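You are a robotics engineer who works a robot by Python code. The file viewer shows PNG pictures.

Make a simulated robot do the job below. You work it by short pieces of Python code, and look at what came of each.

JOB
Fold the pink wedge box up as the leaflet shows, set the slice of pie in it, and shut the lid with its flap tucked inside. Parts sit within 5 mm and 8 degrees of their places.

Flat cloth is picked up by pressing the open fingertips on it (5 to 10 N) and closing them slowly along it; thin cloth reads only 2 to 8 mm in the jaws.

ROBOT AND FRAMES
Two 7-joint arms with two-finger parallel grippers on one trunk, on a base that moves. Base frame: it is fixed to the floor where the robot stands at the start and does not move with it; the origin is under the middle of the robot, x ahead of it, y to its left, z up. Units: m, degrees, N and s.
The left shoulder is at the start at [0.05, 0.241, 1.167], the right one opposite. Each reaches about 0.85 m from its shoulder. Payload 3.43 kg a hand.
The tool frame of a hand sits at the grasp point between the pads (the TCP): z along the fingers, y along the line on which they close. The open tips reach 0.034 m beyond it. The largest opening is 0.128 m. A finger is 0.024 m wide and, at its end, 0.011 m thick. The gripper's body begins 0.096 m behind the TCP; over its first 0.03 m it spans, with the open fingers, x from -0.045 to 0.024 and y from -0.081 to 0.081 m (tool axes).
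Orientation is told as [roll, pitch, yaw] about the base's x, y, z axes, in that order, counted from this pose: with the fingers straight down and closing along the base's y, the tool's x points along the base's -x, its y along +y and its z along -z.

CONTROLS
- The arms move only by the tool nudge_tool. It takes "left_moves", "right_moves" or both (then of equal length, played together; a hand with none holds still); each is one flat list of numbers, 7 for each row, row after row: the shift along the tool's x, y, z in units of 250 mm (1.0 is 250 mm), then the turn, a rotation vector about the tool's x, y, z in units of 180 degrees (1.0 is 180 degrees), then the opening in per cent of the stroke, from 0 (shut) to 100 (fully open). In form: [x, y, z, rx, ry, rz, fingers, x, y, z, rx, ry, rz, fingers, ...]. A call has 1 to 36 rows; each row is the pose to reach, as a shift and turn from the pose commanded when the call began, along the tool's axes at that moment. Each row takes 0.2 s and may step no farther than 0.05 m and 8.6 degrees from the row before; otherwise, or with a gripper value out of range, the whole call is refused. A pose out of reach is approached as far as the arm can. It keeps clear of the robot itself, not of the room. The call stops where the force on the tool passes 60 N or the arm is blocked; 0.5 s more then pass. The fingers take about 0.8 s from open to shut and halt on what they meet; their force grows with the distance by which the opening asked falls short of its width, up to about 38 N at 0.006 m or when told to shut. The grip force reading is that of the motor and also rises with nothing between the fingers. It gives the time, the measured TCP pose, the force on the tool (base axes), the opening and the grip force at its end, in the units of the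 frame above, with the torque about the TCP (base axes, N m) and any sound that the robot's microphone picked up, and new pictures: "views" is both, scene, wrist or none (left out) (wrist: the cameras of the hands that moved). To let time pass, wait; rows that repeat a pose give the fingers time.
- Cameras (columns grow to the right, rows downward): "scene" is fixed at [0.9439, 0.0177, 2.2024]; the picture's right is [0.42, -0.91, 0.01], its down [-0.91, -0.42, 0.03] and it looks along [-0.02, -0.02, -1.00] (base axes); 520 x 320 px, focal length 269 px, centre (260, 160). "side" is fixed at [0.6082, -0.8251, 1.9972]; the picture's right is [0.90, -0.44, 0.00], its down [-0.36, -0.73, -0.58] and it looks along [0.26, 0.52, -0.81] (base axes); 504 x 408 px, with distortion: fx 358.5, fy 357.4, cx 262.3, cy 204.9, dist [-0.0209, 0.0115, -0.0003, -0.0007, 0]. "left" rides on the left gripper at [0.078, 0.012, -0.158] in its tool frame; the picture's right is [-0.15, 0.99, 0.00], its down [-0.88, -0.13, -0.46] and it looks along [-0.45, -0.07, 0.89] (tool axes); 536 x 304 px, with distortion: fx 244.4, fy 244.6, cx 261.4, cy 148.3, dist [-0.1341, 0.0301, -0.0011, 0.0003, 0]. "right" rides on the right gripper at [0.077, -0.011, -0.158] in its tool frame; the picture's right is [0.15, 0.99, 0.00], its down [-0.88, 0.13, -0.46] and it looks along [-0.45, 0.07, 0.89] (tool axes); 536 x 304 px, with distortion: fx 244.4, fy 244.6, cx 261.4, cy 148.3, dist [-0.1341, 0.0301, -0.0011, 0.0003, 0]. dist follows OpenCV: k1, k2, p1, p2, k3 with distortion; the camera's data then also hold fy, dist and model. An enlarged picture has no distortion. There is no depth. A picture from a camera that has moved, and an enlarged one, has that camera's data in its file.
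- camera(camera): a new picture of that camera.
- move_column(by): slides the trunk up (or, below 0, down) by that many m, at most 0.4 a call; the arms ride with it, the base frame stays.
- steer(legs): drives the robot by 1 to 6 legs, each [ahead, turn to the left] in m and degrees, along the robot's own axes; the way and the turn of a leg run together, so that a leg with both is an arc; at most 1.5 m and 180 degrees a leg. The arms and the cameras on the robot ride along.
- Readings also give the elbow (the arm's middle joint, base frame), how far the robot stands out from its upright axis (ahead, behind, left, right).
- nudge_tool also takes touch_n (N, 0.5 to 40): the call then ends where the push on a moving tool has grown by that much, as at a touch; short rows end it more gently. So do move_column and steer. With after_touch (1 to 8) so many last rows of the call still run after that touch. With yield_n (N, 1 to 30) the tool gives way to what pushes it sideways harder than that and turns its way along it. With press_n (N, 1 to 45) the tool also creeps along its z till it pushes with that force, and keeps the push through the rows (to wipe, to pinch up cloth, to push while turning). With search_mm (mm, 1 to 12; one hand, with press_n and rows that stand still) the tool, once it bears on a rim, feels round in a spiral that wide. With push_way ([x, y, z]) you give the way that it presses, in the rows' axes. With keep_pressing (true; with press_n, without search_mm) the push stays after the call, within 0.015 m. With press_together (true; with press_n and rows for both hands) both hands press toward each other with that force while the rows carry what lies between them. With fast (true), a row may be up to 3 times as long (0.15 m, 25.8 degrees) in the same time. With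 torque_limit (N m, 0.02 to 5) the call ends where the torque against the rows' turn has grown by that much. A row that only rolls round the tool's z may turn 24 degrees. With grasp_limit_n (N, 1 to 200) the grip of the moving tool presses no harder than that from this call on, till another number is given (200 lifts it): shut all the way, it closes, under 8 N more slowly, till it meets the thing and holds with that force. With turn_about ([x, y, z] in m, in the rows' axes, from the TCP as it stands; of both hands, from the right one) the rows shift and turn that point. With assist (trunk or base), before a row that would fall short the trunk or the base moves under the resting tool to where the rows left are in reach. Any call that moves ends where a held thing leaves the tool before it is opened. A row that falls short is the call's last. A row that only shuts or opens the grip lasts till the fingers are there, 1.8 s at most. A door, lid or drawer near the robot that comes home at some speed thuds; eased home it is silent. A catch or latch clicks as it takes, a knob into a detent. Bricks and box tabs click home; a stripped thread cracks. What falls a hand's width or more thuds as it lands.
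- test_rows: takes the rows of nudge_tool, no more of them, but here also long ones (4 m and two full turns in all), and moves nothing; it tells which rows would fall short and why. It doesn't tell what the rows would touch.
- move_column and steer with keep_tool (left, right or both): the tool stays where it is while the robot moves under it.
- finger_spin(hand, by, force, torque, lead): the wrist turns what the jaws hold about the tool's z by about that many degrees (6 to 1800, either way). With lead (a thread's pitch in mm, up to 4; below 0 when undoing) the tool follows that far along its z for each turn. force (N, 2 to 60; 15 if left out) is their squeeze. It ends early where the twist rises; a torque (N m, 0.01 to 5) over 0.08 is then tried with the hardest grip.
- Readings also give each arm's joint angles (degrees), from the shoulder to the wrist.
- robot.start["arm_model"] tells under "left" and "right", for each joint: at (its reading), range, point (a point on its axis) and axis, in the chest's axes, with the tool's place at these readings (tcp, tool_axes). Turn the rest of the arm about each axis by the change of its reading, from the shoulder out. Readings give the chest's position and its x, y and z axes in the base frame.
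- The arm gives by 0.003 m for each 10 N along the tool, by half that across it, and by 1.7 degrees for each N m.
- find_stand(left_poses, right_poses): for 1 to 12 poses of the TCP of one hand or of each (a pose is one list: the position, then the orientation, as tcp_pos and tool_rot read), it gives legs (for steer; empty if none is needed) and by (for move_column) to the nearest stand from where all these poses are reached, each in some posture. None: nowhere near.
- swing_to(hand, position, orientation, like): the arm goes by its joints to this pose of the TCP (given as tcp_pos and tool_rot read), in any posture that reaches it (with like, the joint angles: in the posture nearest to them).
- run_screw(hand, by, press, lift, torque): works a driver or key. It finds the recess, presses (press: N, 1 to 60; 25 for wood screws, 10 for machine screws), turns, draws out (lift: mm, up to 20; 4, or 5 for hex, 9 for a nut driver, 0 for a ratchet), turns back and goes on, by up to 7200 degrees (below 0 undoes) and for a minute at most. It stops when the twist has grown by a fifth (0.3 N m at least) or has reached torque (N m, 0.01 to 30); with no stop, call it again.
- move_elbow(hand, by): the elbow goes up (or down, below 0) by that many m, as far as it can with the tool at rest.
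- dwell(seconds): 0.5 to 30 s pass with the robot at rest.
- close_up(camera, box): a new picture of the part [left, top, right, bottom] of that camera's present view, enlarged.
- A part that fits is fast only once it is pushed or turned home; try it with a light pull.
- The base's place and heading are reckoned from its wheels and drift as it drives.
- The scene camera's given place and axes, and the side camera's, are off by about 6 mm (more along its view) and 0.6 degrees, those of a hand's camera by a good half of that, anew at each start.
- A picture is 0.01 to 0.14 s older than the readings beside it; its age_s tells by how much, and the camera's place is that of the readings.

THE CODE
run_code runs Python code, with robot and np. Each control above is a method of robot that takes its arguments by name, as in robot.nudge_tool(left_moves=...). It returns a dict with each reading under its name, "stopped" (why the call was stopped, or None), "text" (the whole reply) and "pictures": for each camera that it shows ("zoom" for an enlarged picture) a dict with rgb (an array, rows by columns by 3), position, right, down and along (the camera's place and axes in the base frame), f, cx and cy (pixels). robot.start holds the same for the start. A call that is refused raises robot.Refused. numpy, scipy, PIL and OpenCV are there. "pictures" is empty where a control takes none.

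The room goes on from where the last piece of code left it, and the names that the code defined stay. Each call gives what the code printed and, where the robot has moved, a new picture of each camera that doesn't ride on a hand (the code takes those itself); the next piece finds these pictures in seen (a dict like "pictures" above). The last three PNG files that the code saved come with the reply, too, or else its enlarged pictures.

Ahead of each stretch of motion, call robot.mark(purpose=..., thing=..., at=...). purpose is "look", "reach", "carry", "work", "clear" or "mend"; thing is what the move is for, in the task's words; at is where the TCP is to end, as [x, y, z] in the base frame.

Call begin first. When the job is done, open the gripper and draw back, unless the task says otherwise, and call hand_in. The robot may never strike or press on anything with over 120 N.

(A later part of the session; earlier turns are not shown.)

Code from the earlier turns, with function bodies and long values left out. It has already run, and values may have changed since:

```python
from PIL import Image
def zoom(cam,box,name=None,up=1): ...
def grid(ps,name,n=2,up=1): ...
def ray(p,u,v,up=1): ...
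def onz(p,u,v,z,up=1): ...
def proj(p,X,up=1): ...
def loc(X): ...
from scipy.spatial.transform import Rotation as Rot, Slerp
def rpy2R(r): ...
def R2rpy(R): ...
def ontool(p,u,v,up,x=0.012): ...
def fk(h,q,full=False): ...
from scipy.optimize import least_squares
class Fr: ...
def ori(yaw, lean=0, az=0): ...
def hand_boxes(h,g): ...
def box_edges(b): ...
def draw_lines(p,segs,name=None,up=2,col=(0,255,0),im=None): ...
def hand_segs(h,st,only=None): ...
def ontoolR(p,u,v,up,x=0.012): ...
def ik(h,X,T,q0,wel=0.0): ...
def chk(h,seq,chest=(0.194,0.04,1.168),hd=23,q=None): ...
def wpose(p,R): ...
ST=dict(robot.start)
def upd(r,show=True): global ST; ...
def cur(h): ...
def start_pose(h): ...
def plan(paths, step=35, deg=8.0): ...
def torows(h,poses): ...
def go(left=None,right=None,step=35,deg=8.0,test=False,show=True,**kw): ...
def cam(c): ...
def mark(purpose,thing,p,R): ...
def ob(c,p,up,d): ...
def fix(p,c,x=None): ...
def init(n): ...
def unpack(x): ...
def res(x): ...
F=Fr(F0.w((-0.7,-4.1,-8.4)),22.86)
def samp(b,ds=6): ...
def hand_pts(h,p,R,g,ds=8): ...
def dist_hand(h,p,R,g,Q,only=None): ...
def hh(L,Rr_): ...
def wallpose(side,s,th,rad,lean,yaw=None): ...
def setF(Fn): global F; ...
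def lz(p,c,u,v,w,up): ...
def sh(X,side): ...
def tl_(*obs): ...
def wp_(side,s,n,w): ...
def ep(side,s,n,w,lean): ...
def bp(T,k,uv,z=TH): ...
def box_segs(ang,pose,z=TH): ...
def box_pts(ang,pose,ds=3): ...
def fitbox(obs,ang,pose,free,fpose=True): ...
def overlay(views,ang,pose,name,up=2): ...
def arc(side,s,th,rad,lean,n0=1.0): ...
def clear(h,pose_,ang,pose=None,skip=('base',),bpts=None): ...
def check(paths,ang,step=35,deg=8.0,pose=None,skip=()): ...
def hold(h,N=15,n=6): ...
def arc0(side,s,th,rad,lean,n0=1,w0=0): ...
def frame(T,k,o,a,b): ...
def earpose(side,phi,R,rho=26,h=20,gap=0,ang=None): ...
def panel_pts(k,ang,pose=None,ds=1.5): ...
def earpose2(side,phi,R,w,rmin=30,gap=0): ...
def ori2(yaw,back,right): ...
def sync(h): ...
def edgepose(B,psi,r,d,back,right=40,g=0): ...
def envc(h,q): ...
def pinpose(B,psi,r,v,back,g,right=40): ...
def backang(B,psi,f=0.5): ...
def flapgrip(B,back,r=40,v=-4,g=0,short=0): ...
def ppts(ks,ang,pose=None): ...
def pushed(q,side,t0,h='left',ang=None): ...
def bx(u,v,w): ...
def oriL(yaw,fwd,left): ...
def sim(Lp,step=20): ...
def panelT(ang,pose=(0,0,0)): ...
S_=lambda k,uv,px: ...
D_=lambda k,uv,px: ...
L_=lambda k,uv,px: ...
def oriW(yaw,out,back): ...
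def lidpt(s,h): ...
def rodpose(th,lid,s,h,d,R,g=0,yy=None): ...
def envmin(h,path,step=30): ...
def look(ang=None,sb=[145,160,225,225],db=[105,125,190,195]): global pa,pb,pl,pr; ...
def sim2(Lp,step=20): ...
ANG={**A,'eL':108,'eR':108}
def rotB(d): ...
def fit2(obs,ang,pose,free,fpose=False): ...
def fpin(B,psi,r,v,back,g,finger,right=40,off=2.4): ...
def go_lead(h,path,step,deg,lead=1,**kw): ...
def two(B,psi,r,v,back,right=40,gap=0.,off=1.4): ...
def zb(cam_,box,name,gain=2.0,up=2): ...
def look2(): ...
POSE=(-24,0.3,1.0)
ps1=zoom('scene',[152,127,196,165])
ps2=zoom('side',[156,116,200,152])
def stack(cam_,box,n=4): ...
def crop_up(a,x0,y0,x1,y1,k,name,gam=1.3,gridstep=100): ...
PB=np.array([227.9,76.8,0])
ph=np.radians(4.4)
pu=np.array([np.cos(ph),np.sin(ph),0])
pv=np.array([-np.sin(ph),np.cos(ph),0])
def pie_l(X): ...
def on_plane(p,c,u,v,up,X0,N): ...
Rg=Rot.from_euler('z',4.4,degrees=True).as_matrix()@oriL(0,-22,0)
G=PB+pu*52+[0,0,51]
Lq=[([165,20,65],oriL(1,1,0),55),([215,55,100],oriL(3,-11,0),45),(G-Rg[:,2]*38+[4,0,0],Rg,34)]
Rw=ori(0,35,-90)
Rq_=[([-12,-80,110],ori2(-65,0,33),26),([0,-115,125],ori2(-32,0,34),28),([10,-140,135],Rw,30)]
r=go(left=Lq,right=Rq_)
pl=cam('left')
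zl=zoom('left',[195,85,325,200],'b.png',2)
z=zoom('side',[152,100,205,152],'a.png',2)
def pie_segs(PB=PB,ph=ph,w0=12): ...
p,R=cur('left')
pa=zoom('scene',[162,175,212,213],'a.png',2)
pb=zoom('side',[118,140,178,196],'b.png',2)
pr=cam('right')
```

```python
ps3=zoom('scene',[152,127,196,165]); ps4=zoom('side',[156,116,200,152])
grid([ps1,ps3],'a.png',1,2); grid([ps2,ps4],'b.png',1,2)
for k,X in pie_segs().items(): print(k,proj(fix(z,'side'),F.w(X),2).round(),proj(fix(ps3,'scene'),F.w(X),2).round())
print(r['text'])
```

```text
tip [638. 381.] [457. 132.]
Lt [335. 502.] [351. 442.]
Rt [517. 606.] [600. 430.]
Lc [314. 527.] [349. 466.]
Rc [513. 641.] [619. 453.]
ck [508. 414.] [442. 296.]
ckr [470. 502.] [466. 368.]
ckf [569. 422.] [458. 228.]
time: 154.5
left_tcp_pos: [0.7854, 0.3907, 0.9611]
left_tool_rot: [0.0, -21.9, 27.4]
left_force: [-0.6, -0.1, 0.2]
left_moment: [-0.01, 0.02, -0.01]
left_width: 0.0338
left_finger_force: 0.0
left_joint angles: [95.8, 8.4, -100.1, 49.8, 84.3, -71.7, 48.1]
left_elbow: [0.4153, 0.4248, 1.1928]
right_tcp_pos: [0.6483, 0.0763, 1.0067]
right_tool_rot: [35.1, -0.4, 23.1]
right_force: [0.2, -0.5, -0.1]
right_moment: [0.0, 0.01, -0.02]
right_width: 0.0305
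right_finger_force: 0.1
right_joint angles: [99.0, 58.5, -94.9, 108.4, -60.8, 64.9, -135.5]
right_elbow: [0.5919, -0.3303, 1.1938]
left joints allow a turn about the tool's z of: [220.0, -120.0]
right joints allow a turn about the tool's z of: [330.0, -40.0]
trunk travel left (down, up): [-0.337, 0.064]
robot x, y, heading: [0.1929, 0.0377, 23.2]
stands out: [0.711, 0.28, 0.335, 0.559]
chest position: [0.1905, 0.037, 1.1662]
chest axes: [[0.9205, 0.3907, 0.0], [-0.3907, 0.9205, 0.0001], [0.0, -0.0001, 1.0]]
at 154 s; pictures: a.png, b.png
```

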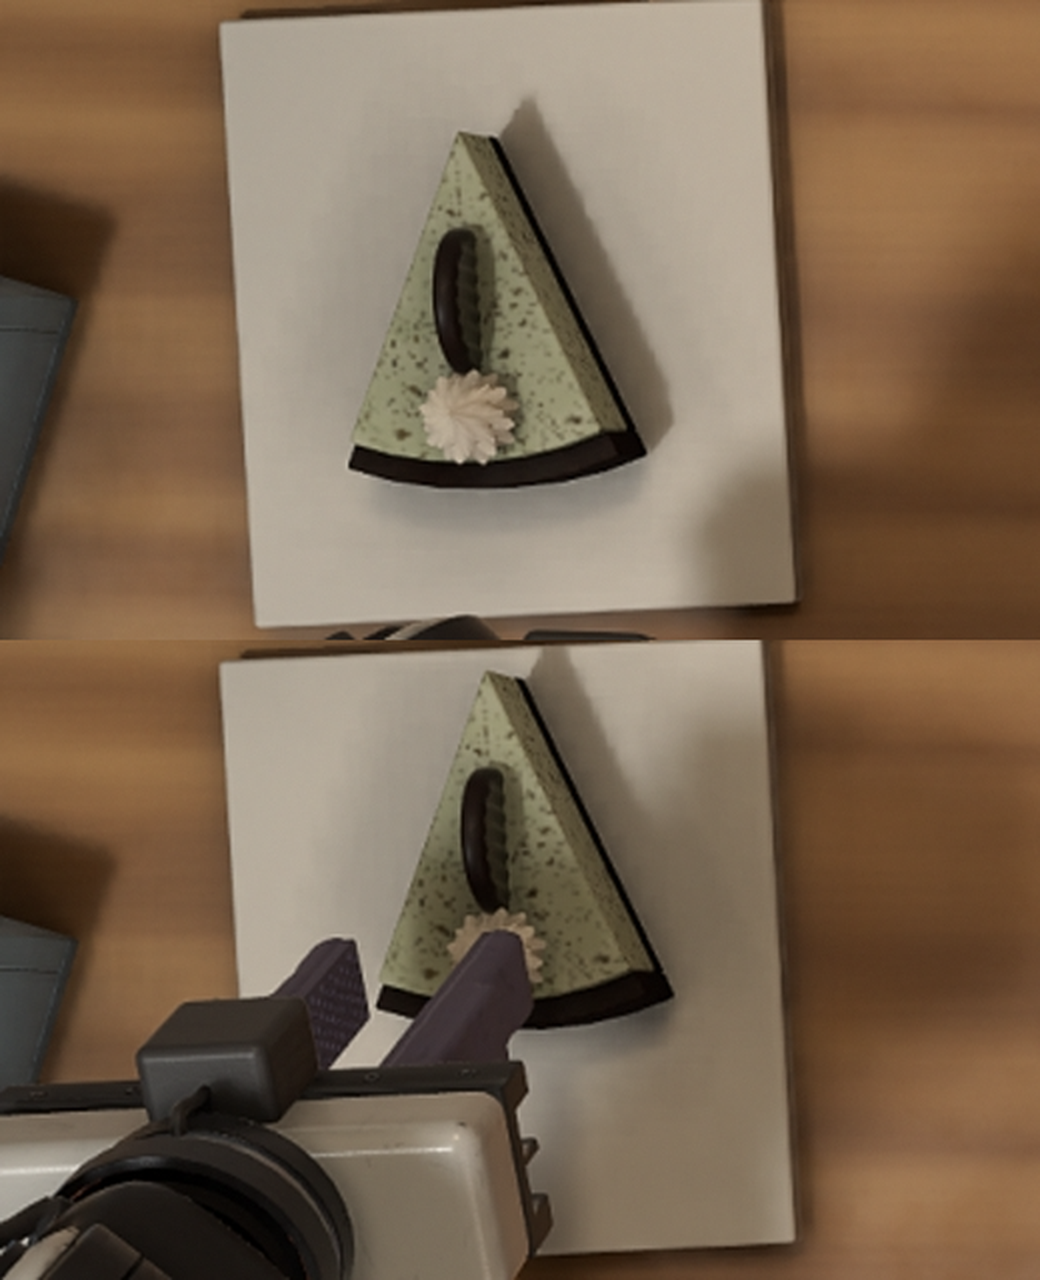

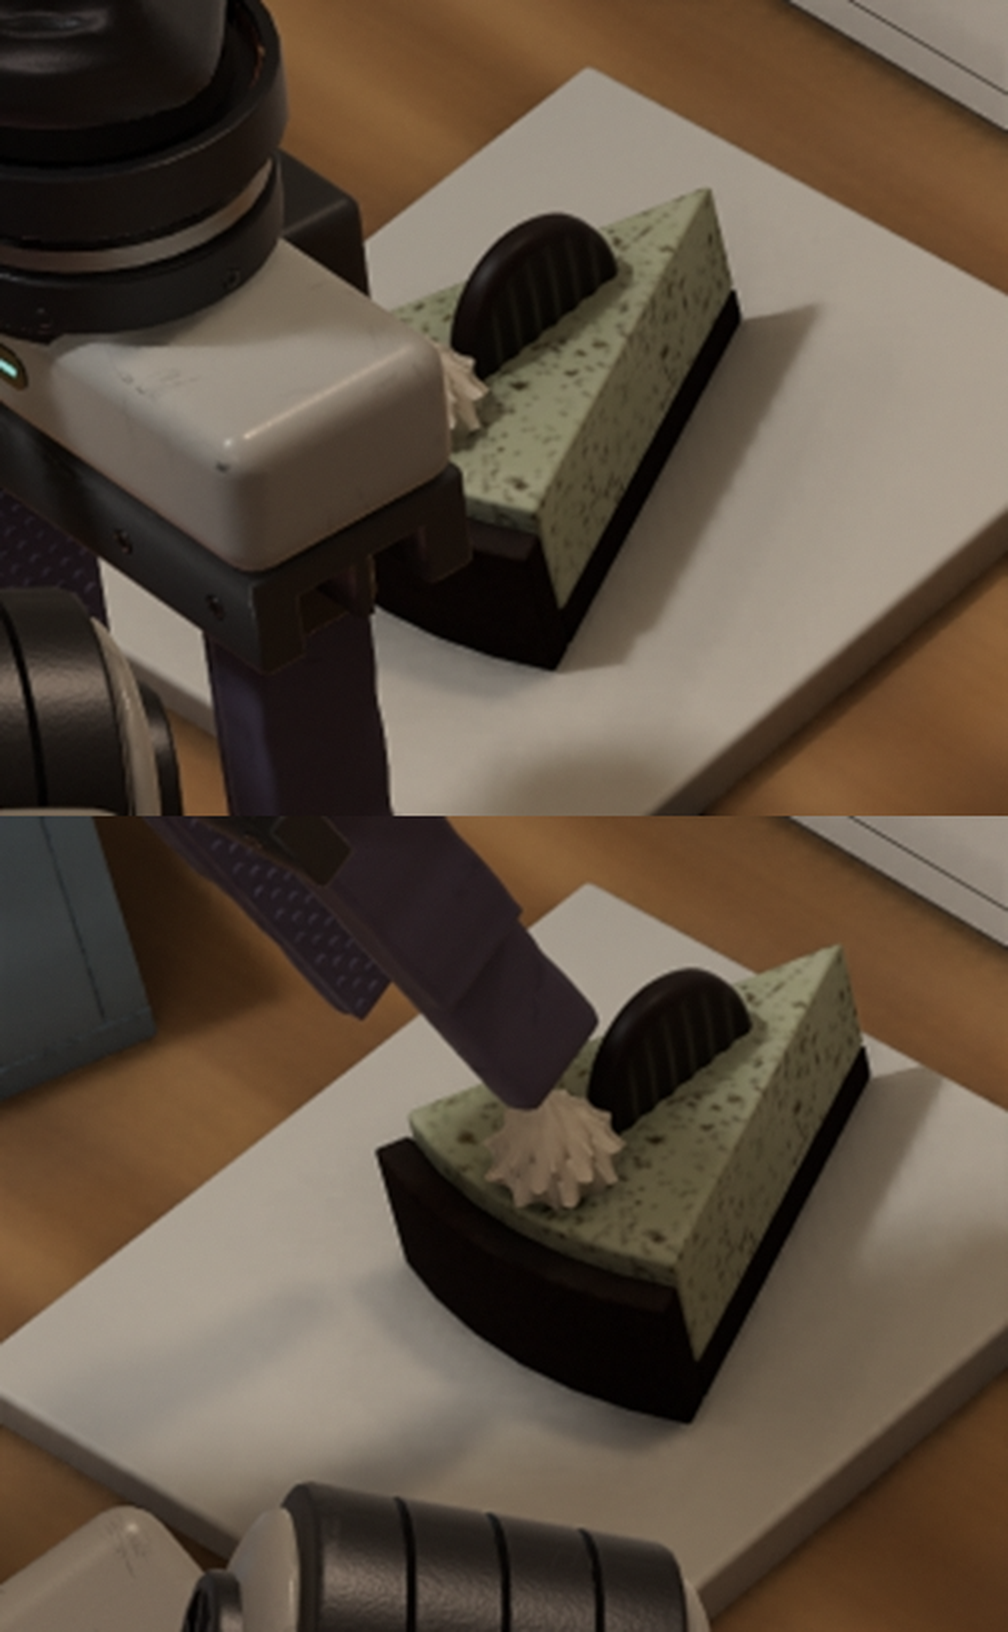

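```python
def fitpie(obs,x0,free_w=False):
    def f(x):
        S_=pie_segs(np.array([x[0],x[1],0]),np.radians(x[2]),x[3] if free_w else x0[3])
        return np.concatenate([(proj(fix(p,c),F.w(S_[k]),2)-np.array(px))/(p['f']*2)*(300 if c in('left','right') else 1400) for p,c,k,px in obs])
    s=least_squares(f,x0); print(s.x.round(1),s.fun.round(1)); return s.x
x=fitpie([(ps3,'scene','tip',(487,31)),(ps3,'scene','Lc',(377,366)),(ps3,'scene','Rt',(628,332)),(ps3,'scene','Lt',(381,340)),(ps4,'side','tip',(839,945-816)),(ps4,'side','Lc',(377,1151-816)),(ps4,'side','Lt',(409,1112-816)),(ps4,'side','Rt',(670,1264-816))],[257,69,4,12])
x2=fitpie([(pl,'left','tip',(520,313)),(pl,'left','Lt',(570,187)),(pl,'left','Rt',(421,207))],[257,69,4,12])
PB=np.array([x[0],x[1],0]); ph=np.radians(x[2]); pu=np.array([np.cos(ph),np.sin(ph),0]); pv=np.array([-np.sin(ph),np.cos(ph),0])
obs=[(pa,'scene',2,'lid',(113,195),(250,475)),(pa,'scene',2,'B',(-64.2,61.6),(281,573)),(pa,'scene',2,'B',(-64.2,-61.6),(716,575)),(pa,'scene',2,'R',(154.4,-64.7),(511,116)),(pa,'scene',2,'R',(24.4,-119.7),(704,567)),(pa,'scene',2,'base',(0,-62.6),(760,527)),(pa,'scene',2,'base',(130,-7.8),(570,89)),(pa,'scene',2,'flap',(168.9,134.4),(397,197)),(pa,'scene',2,'flap',(146.2,192.1),(291,373)),
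(pb,'side',2,'lid',(113,195),(242,113)),(pb,'side',2,'B',(-64.2,61.6),(162,435)),(pb,'side',2,'B',(-64.2,-61.6),(450,655)),(pb,'side',2,'R',(24.4,-119.7),(455,647)),(pb,'side',2,'base',(-0.7,-62.5),(516,795)),(pb,'side',2,'base',(-1,62),(234,581)),(pb,'side',2,'flap',(168.9,134.4),(551,107)),(pb,'side',2,'flap',(146.2,192.1),(353,48))]
A2,P2=fit2(obs,ANG,POSE,['B','R','L','lid','flap'],True); ANG,POSE=A2,P2
Rg=Rot.from_euler('z',x[2],degrees=True).as_matrix()@oriL(0,-26,0)
G=PB+pu*53.5+[0,0,52]; print(G)
go(left=[(G+[-9,0,18],Rg,28),(G,Rg,24),(G+[-10,0,60],Rg,24)],test=True)
```

```text
[256.8  69.5   4.1  12. ] [-0.1  0.  -0.3 -0.1 -0.  -0.5 -0.7  0.4  0.6  0.1  0.3  0.2 -0.1  0.7  0.1  0.5]
[255.8  69.9   4.2  12. ] [-0.5 -0.8 -0.8 -0.1  1.2  0.4]
{'R': 92.1, 'L': 90.8, 'eL': 113.0, 'eR': 113.0, 'B': 88.1, 'strip': 78.0, 'in': 100.0, 'lid': 1.4, 'flap': 2.6, 'pitch': 0.1} [-23.6   0.3   1.5] res [0.1 0.2 0.3 0.1 0.2 0.3 0.3 0.1 0.1 0.1 0.1 0.1 0.3 0.3 0.2 0.1 0.1]
[310.1571  73.2619  52.    ]
5 rows: every row is in reach
at 154 s; pictures: scene, side
```

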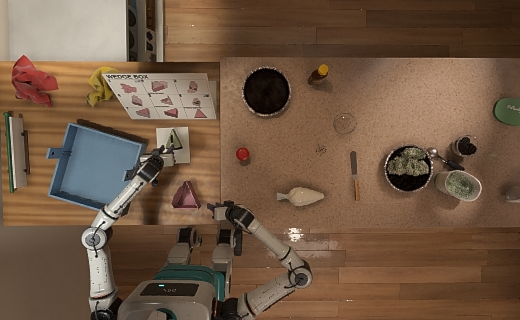

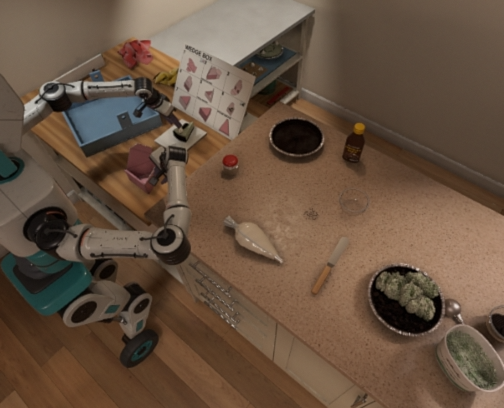

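```python
G=PB+pu*52.3+[0,0.2,52]
mark('reach','slice of pie',G,Rg)
r=go(left=[(G+[-11,-0.5,24],Rg,30),(G,Rg,24)],step=14)
pl=cam('left'); zl=zoom('left',[195,65,325,180],'b.png',2); ps4=zoom('side',[156,110,205,150],'a.png',2)
```

```text
t 156.0 stopped: None ["left joints allow a turn about the tool's z of: [210.0, -130.0]"]
  left tip [310.4  73.4  49.9] z [ 0.436  0.028 -0.9  ] F [0.2 0.5 0.1] g 24.0 gf 0.1 q [90, 2, -100, 36, 81, -64, 43]
  right tip [  10.1 -140.   135.5] z [ 0.001  0.574 -0.819] F [0.2 0.3 0. ] g 30.5 gf 0.0 q [99, 58, -95, 108, -61, 65, -135]
at 156 s; pictures: scene, side, b.png, a.png
```

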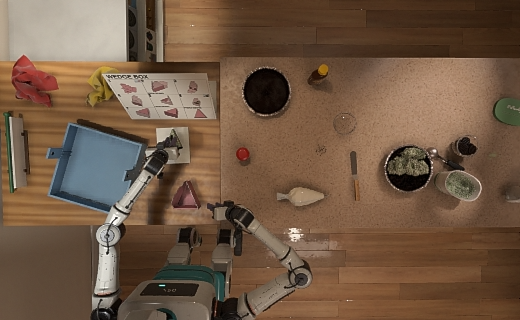

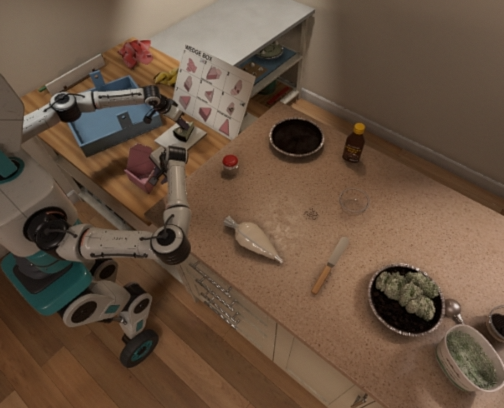

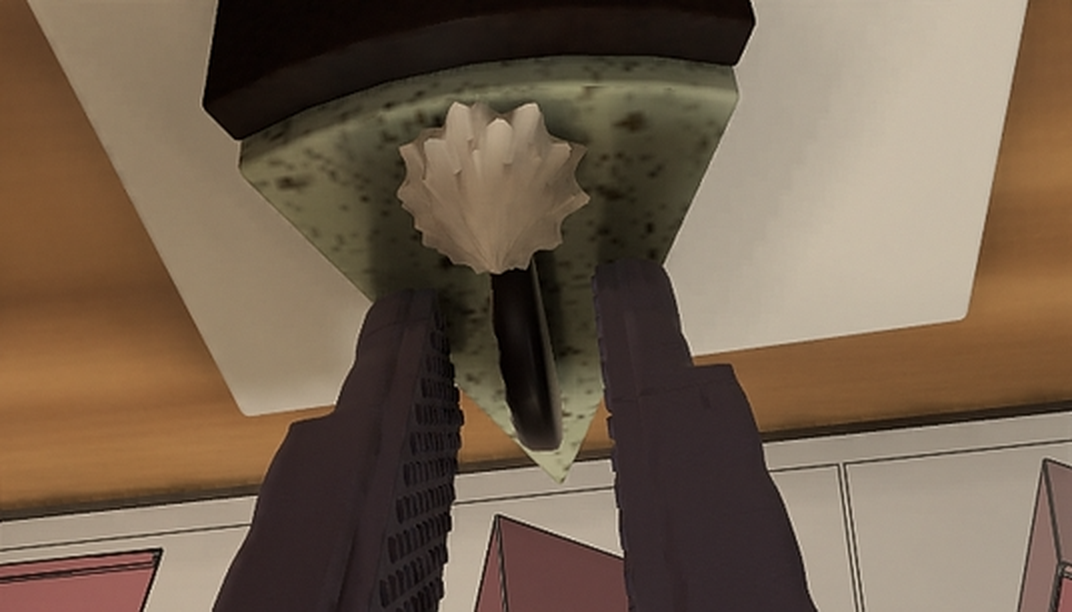

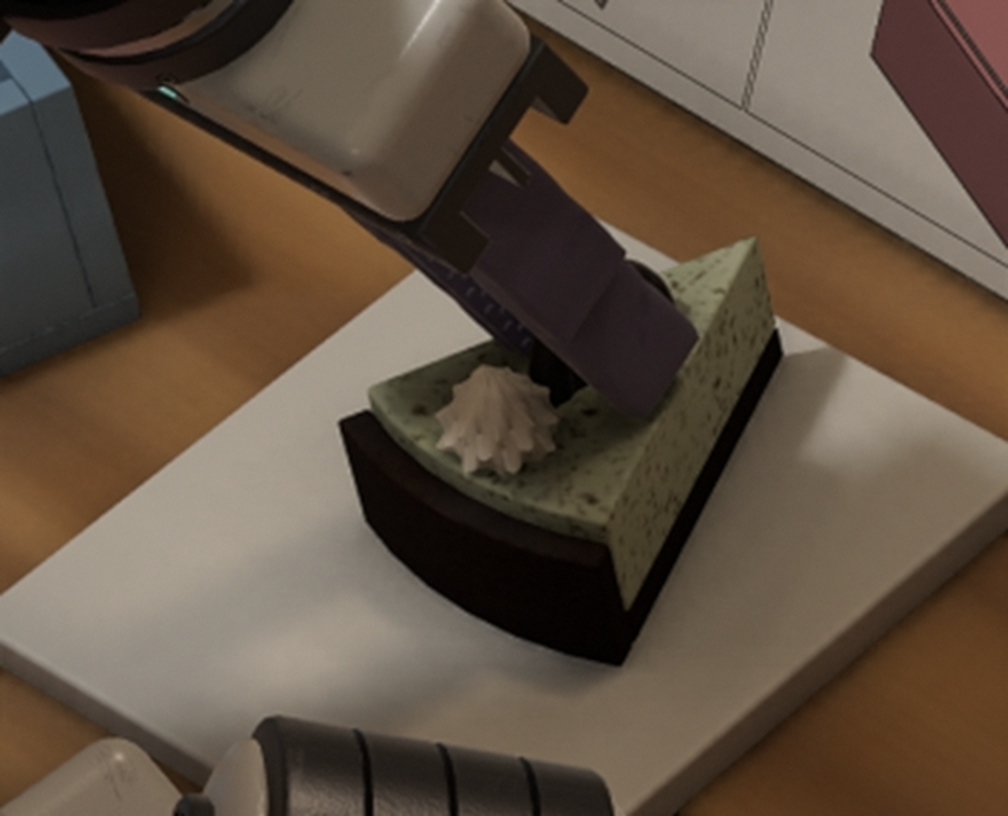

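```python
r=go(left=[(G+[0,0,1.5],Rg,14),(None,None,0)],grasp_limit_n=7)
pl0=cam('left'); zl=zoom('left',[195,45,325,160],'b.png',2); ps4=zoom('side',[156,110,205,150],'a.png',2)
```

```text
t 157.5 stopped: None ["left joints allow a turn about the tool's z of: [210.0, -130.0]"]
  left tip [310.1  73.7  53.7] z [ 0.437  0.029 -0.899] F [-0.2  0.7  0. ] g 6.3 gf 28.8 q [90, 2, -100, 36, 81, -64, 43]
  right tip [  10.1 -140.2  135.4] z [ 0.001  0.574 -0.819] F [ 0.1 -0.9 -0.7] g 30.5 gf 0.1 q [99, 58, -95, 108, -61, 65, -135]
at 158 s; pictures: scene, side, b.png, a.png
```

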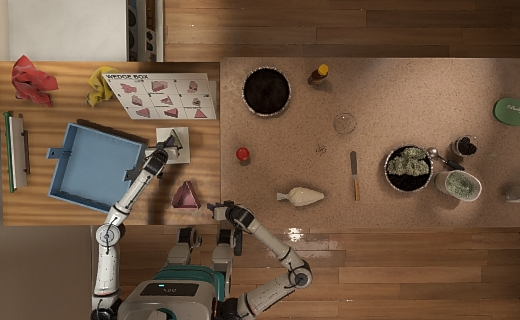

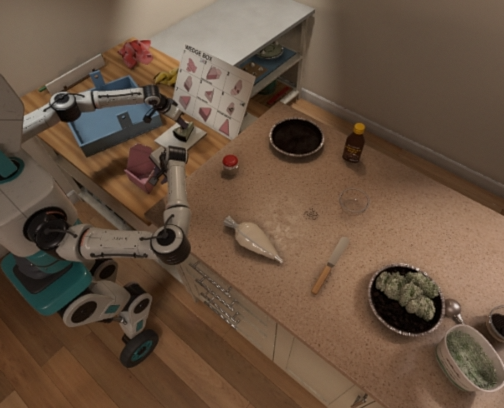

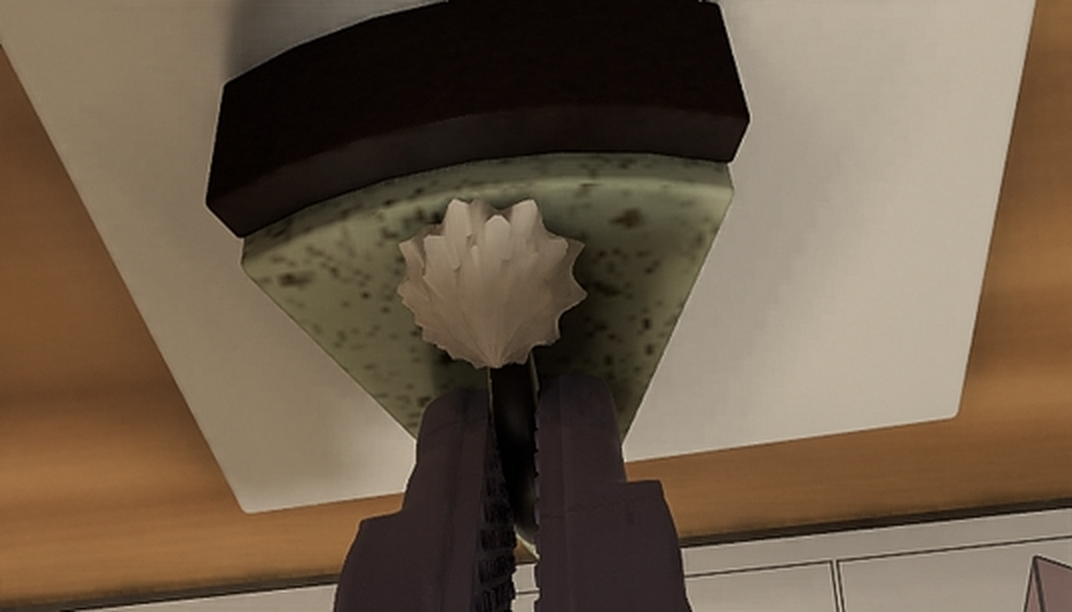

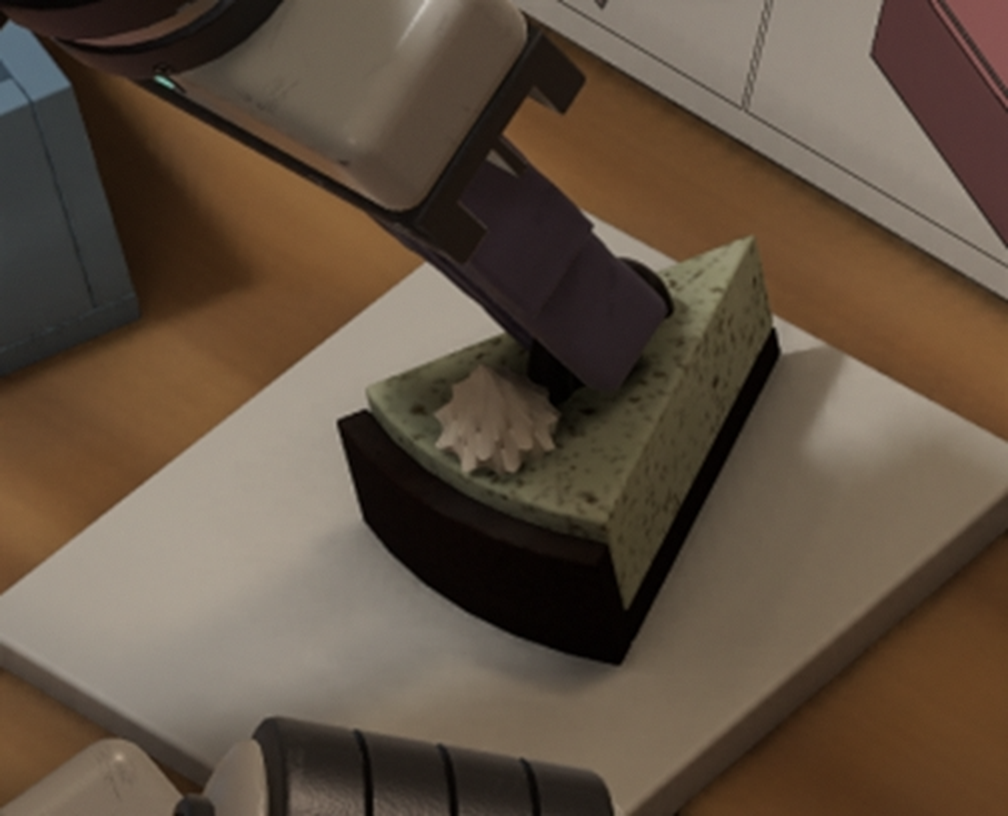

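```python
pg,Rgm=cur('left'); PB=np.array([256.8,69.9,0])
mark('carry','slice of pie',G+[-6,-2,26],Rg)
r=go(left=[(G+[0,0,8],Rg,0),(G+[-6,-2,26],Rg,0)],step=9)
pl=cam('left'); zl=zoom('left',[195,45,325,160],'b.png',2); ps4=zoom('side',[156,110,205,150],'a.png',2)
print(ST['left_moment'])
```

```text
t 158.9 stopped: None ["left joints allow a turn about the tool's z of: [210.0, -130.0]"]
  left tip [303.6  71.2  78.6] z [ 0.437  0.029 -0.899] F [ 0.6 -0.7 -0.8] g 6.6 gf 8.9 q [93, 4, -101, 41, 82, -66, 45]
  right tip [  10.2 -140.2  135.3] z [ 0.001  0.574 -0.819] F [-0.4 -0.3 -0.2] g 30.5 gf 0.1 q [99, 58, -95, 108, -61, 65, -135]
[0.0, 0.0, 0.03]
at 159 s; pictures: scene, side, b.png, a.png
```

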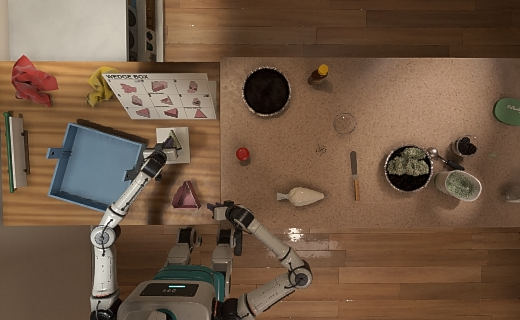

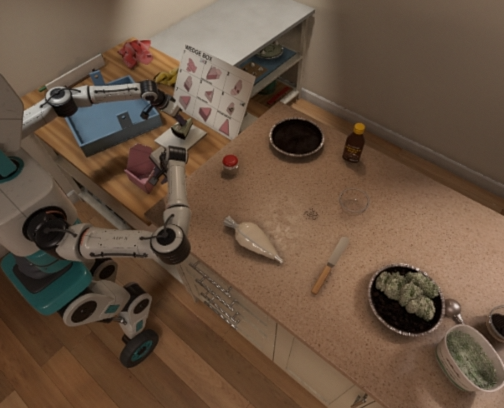

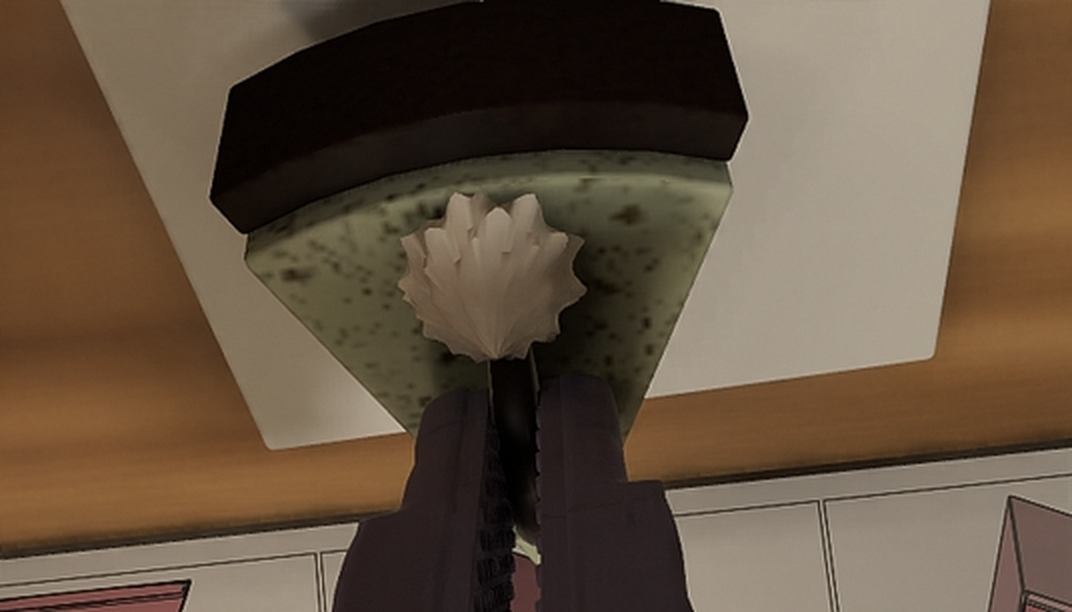

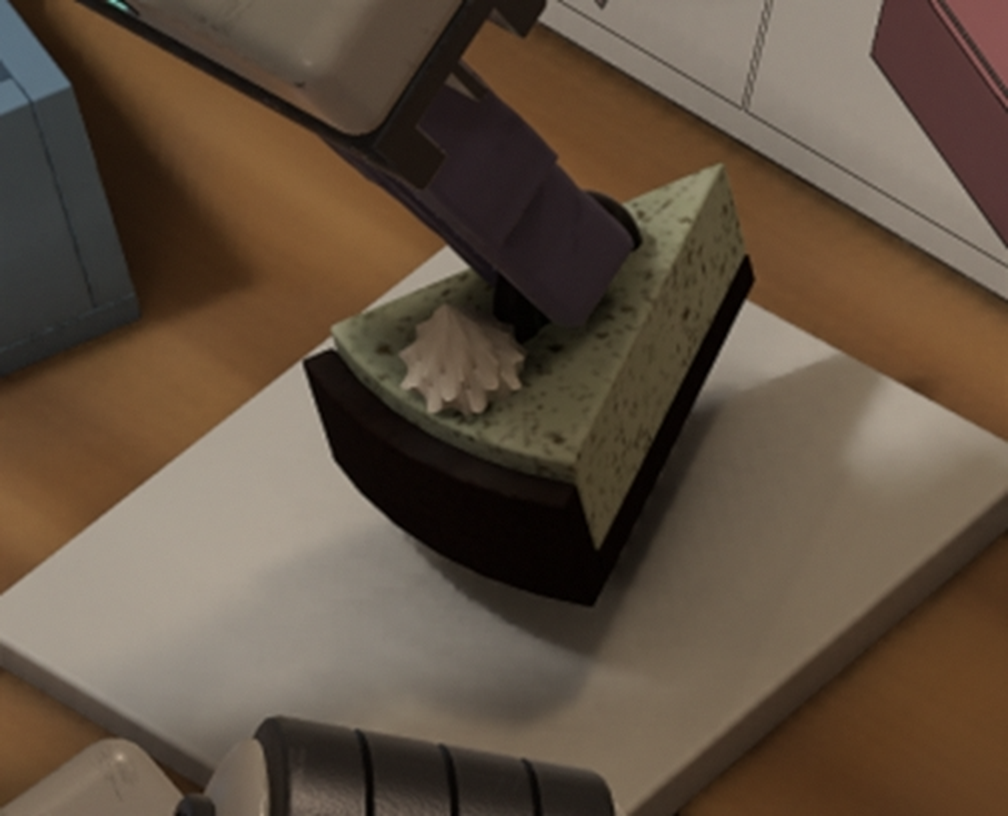

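```python
th_=np.radians(np.linspace(-22.4,22.4,13)); rr=np.linspace(0,101.7,22)
out=np.vstack([np.c_[101.7-101.7*np.cos(th_),101.7*np.sin(th_)]]+[np.c_[101.7-rr*np.cos(th_[0]),s*rr*np.sin(th_[0])] for s in(1,-1)])
PIE=np.vstack([np.c_[out,np.full(len(out),h)] for h in(0,12,24,35)])
Rz=Rot.from_euler('z',ph).as_matrix(); PIEt=((PIE@Rz.T+PB+[0,0,12])-pg)@Rgm
from scipy.spatial import cKDTree
Rb=Rot.from_euler('z',POSE[2],degrees=True).as_matrix()@oriL(0,-24,0)
Lc=[([255,32,114],Rg,0),([190,-28,124],Rb,0),([150,-50,124],Rb,0),([100,-36,124],Rb,0),(bx(66.5,-3,118),Rb,0)]
Bp=box_pts(ANG,POSE); tree=cKDTree(np.vstack(list(Bp.values()))); Rn_=(*cur('right'),30)
for q in plan({'left':Lc},22)['left']:
    Pw=PIEt@q[1].T+q[0]; print(q[0].round(),tree.query(Pw)[0].min().round(1),clear('left',q,ANG,bpts=Bp)[0],hh(q,Rn_),dist_hand('right',*Rn_,Pw))
q=(bx(66,0,43.7),Rb,7); print(clear('left',q,ANG),hh(q,Rn_))
go(left=Lc+[q],step=22,test=True)
```

```text
[291.  62.  87.] 136.2 (70.1, 'cam', 'flap') (194.1, 'body', 'wrist') (274.3, 'tipp')
[279.  52.  96.] 122.3 (64.8, 'cam', 'flap') (182.5, 'body', 'wrist') (257.2, 'tipp')
[267.  42. 105.] 108.6 (61.7, 'cam', 'flap') (170.9, 'body', 'wrist') (240.2, 'tipp')
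[255.  32. 114.] 95.2 (62.0, 'cam', 'flap') (157.1, 'body', 'body') (223.3, 'tipp')
[242.  20. 116.] 80.7 (60.5, 'cam', 'flap') (140.4, 'body', 'body') (205.8, 'tipp')
[229.   8. 118.] 67.1 (61.8, 'cam', 'flap') (123.8, 'body', 'body') (188.4, 'tipp')
[216.  -4. 120.] 54.4 (65.9, 'cam', 'flap') (107.3, 'body', 'body') (171.0, 'tipp')
[203. -16. 122.] 43.1 (73.1, 'cam', 'flap') (91.0, 'body', 'body') (153.8, 'tipp')
[190. -28. 124.] 34.0 (77.2, 'finp', 'flap') (74.9, 'body', 'body') (136.8, 'tipp')
[177. -35. 124.] 24.1 (68.7, 'finp', 'flap') (60.7, 'body', 'body') (122.1, 'tipp')
[163. -43. 124.] 19.0 (62.6, 'finp', 'flap') (47.2, 'body', 'body') (107.6, 'tipp')
[150. -50. 124.] 22.2 (58.6, 'body', 'flap') (34.8, 'body', 'body') (93.3, 'tipp')
[133. -45. 124.] 20.3 (49.9, 'finp', 'flap') (36.0, 'body', 'body') (80.8, 'tipp')
[117. -41. 124.] 19.8 (42.4, 'tipp', 'flap') (40.7, 'body', 'body') (70.2, 'tipp')
[100. -36. 124.] 19.3 (36.9, 'tipp', 'flap') (45.4, 'body', 'body') (62.8, 'tipp')
[ 86. -27. 122.] 17.2 (27.8, 'tipp', 'flap') (54.1, 'body', 'body') (64.4, 'tipp')
[ 71. -18. 121.] 15.1 (21.7, 'tipp', 'flap') (61.5, 'finp', 'body') (70.1, 'tipp')
[ 57. -10. 120.] 13.0 (18.7, 'finp', 'flap') (69.6, 'finp', 'body') (78.4, 'tipp')
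[ 43.  -1. 118.] 12.3 (16.4, 'finp', 'flap') (79.5, 'finp', 'body') (86.9, 'tipp')
[(11.2, 'body', 'lid'), (12.6, 'tipm', 'R'), (13.2, 'body', 'flap')] (50.1, 'tipp', 'body')
23 rows: every row is in reach
at 159 s; pictures: scene, side
```

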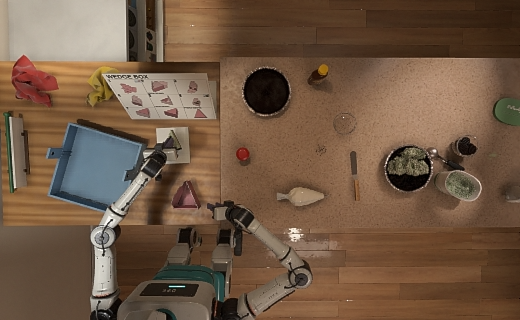

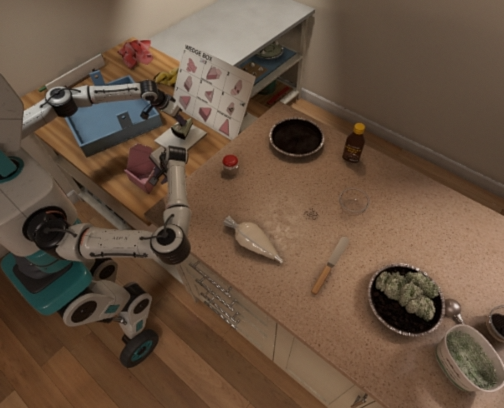

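```python
mark('carry','slice of pie',bx(66,0,43.7),Rb)
r=go(left=Lc,step=22,grasp_limit_n=13)
pl=cam('left'); zl=zoom('left',[165,20,365,165],'b.png',2); pa=zoom('scene',[162,175,212,213]); pb=zoom('side',[118,135,180,196]); pr=cam('right'); grid([pl,pr],'c.png',1,2)
def two_up(ps,name):
    ims=[np.asarray(Image.fromarray(np.asarray(p['rgb']).astype(np.uint8)).resize((p['rgb'].shape[1]*2,p['rgb'].shape[0]*2),Image.LANCZOS)) for p in ps]
    w=max(i.shape[1] for i in ims); Image.fromarray(np.vstack([np.pad(i,((0,0),(0,w-i.shape[1]),(0,0))) for i in ims])).save(name)
two_up([pa,pb],'a.png')
```

```text
t 163.2 stopped: None ["left joints allow a turn about the tool's z of: [260.0, -80.0]"]
  left tip [ 44.    0.2 116.9] z [ 0.405  0.01  -0.914] F [-0.1 -0.3 -1.4] g 6.1 gf 11.3 q [109, 16, -102, 109, 82, -80, 95]
  right tip [  10.1 -140.4  135.4] z [ 0.001  0.574 -0.819] F [-0.2  0.6  0.9] g 30.5 gf 0.1 q [99, 58, -95, 108, -61, 65, -135]
at 163 s; pictures: scene, side, b.png, c.png, a.png
```

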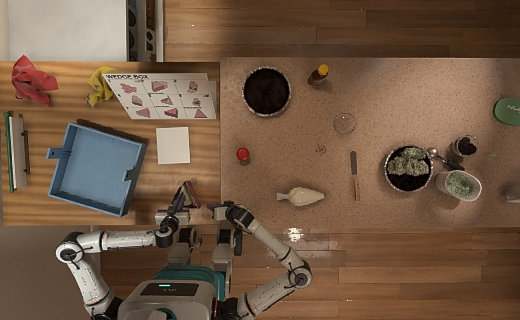

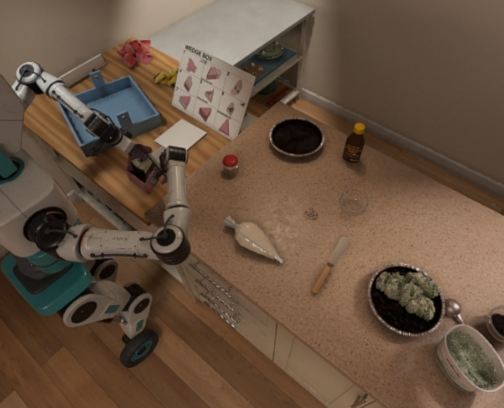

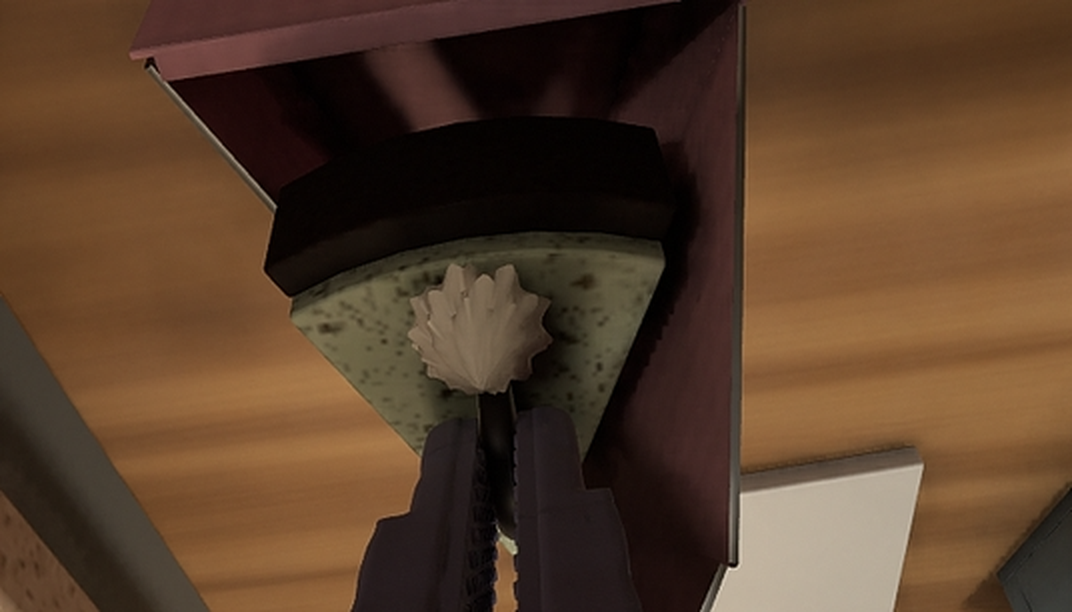

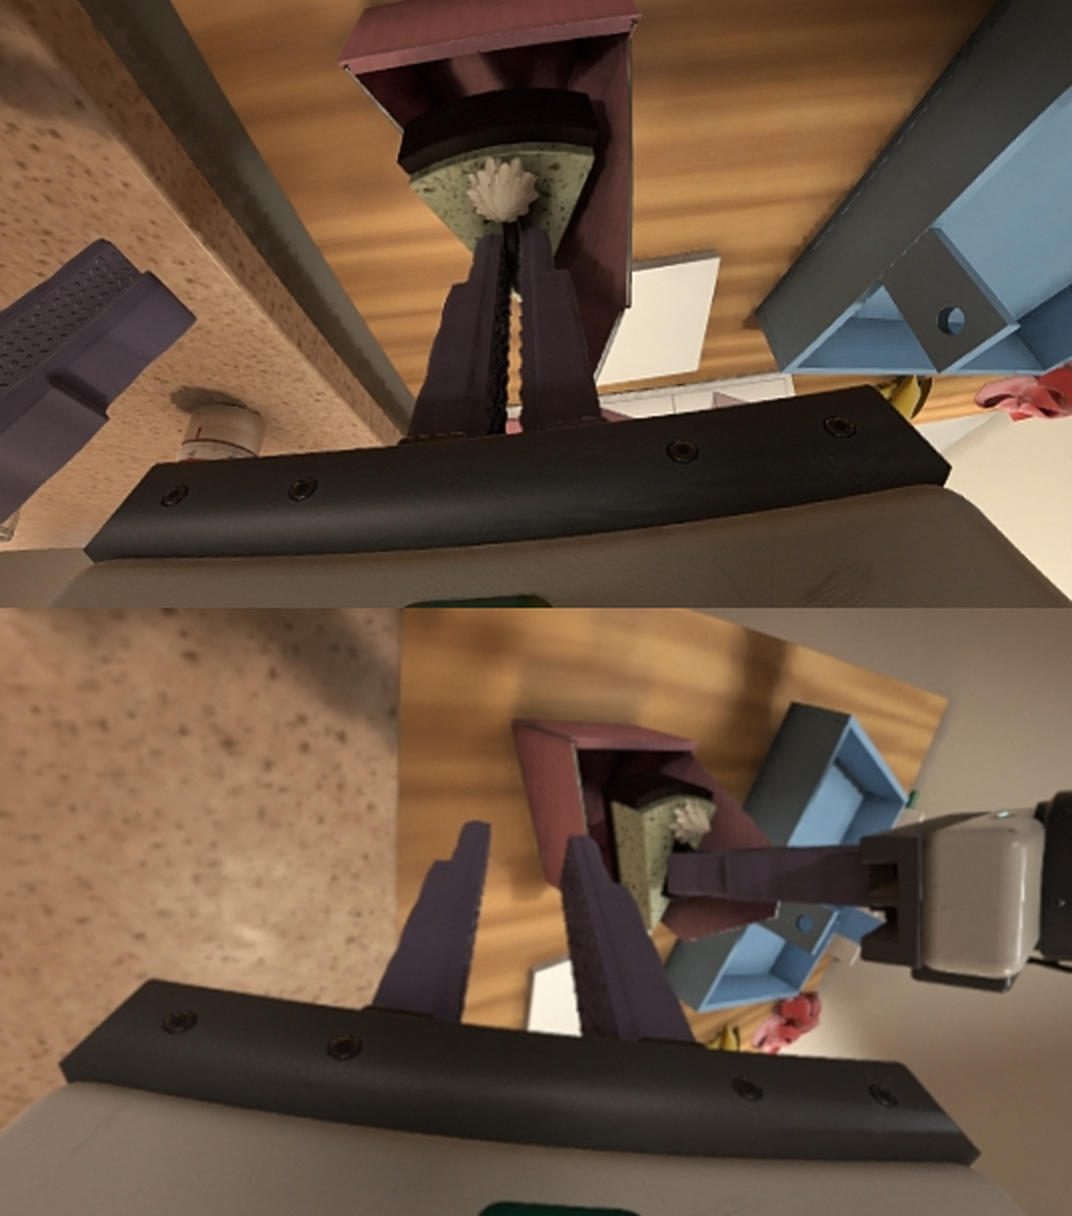

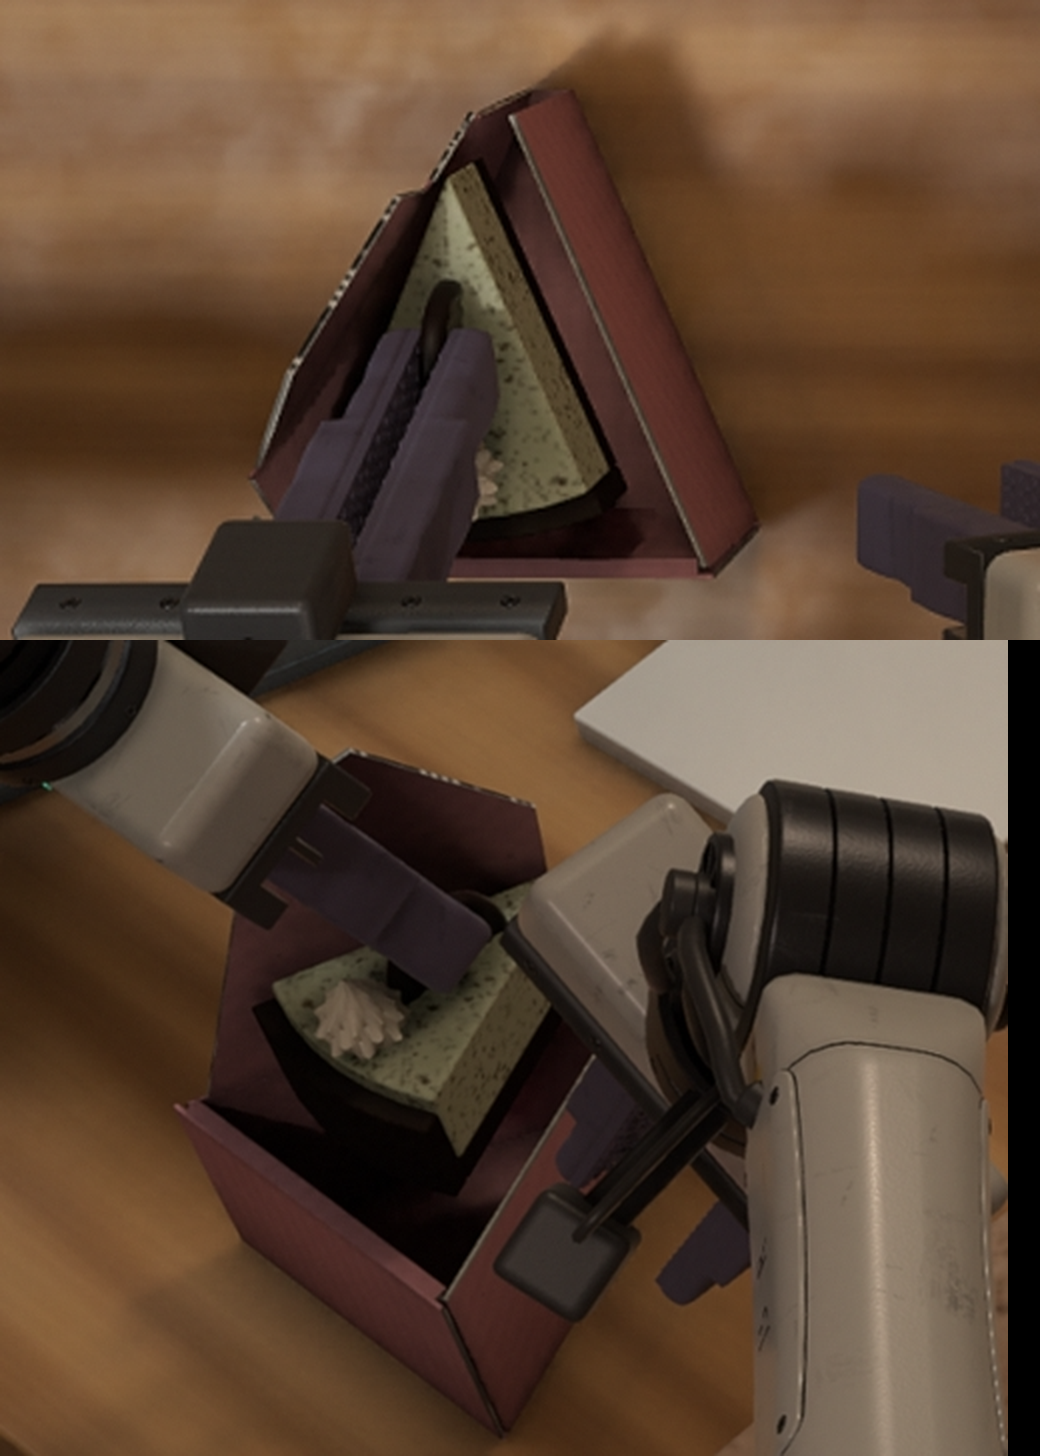

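```python
PM2={'tip':(101.7,0,35.2),'tipb':(101.9,0,0),'Lt':(14.5,35.6,35.2),'Rt':(14.5,-35.6,35.2),'Lc':(7.7,38.8,29),'Rc':(7.7,-38.8,29),'Rb':(7.7,-38.8,0),'Lb':(7.7,38.8,0)}
def fitpie6(obs,x0,fixed=()):
    x0=np.array(x0,float); fr=[i for i in range(6) if i not in fixed]
    def f(y):
        x=x0.copy(); x[fr]=y; Q=Rot.from_euler('ZYX',x[3:],degrees=True)
        return np.concatenate([(proj(fix(p,c),F.w(bx(*(x[:3]+Q.apply(PM2[k])))),2)-np.array(px))/(p['f']*2)*(200 if c in('left','right') else 1400) for p,c,k,px in obs])
    s=least_squares(f,x0[fr]); x=x0.copy(); x[fr]=s.x; print('box frame u,v,h,yaw,pitch,roll',x.round(1),'res',np.abs(s.fun).max().round(1)); return x
xp=fitpie6([(pa,'scene','tip',(447,176)),(pa,'scene','tipb',(480,159)),(pa,'scene','Rb',(627,487)),(pa,'scene','Rt',(585,490)),(pb,'side','Lt',(272,985-640)),(pb,'side','Lc',(252,1009-640)),(pb,'side','Rb',(457,1196-640)),(pb,'side','Rt',(438,1097-640))],[14,-2,75,0,0,0])
print(np.array([*(Rot.from_euler('z',-POSE[2],degrees=True).apply(cur('left')[0]-[POSE[0],POSE[1],0]))]))
```

```text
box frame u,v,h,yaw,pitch,roll [16.3 -1.4 74.9  1.3  0.1  0.3] res 0.9
[ 67.5524  -1.8953 116.9154]
at 163 s; pictures: none, as the robot has not moved
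```

```python
Rb=Rot.from_euler('z',POSE[2]-1.0,degrees=True).as_matrix()@oriL(0,-24,0)
r=go(left=[(bx(64.5,-2,95),Rb,0),(bx(63.3,-2,52),Rb,0)],step=15)
r=go(left=[(bx(63.3,-2,41.5),Rb,0)],step=2,touch_n=2.5)
pl=cam('left'); zl=zoom('left',[165,40,365,185],'b.png',2); pa=zoom('scene',[162,175,212,213]); pb=zoom('side',[118,135,180,196]); pr=cam('right'); grid([pl,pr],'c.png',1,2); two_up([pa,pb],'a.png')
```

```text
t 164.8 stopped: None ["left joints allow a turn about the tool's z of: [270.0, -100.0]"]
  left tip [39.9 -0.1 51.1] z [ 0.404  0.004 -0.915] F [ 1.   0.8 -1.1] g 6.1 gf 11.7 q [102, 15, -107, 110, 72, -76, 99]
  right tip [  10.1 -140.2  135.4] z [ 0.001  0.574 -0.819] F [ 0.3  0.5 -0.7] g 30.5 gf 0.1 q [99, 58, -95, 108, -61, 65, -135]
t 166.7 stopped: stopped in row 6 (left hand): the force on the tool changed by as much as was asked; the commanded pose now lies on the row's line, as far along as the tool got ["left joints allow a turn about the tool's z of: [270.0, -100.0]", "stopped in row 6 (left hand): the force on the tool changed by as much as was asked; the commanded pose now lies on the row's line, as far along as the tool got"]
  left tip [40.6  1.4 44.6] z [ 0.407  0.004 -0.914] F [-1.1  0.8 -1.5] g 6.1 gf 11.2 q [102, 15, -107, 110, 71, -75, 99]
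  right tip [  10.1 -140.2  135.3] z [ 0.001  0.574 -0.819] F [-0.5 -0.8  0.4] g 30.5 gf 0.1 q [99, 58, -95, 108, -61, 65, -135]
at 167 s; pictures: scene, side, b.png, c.png, a.png
```

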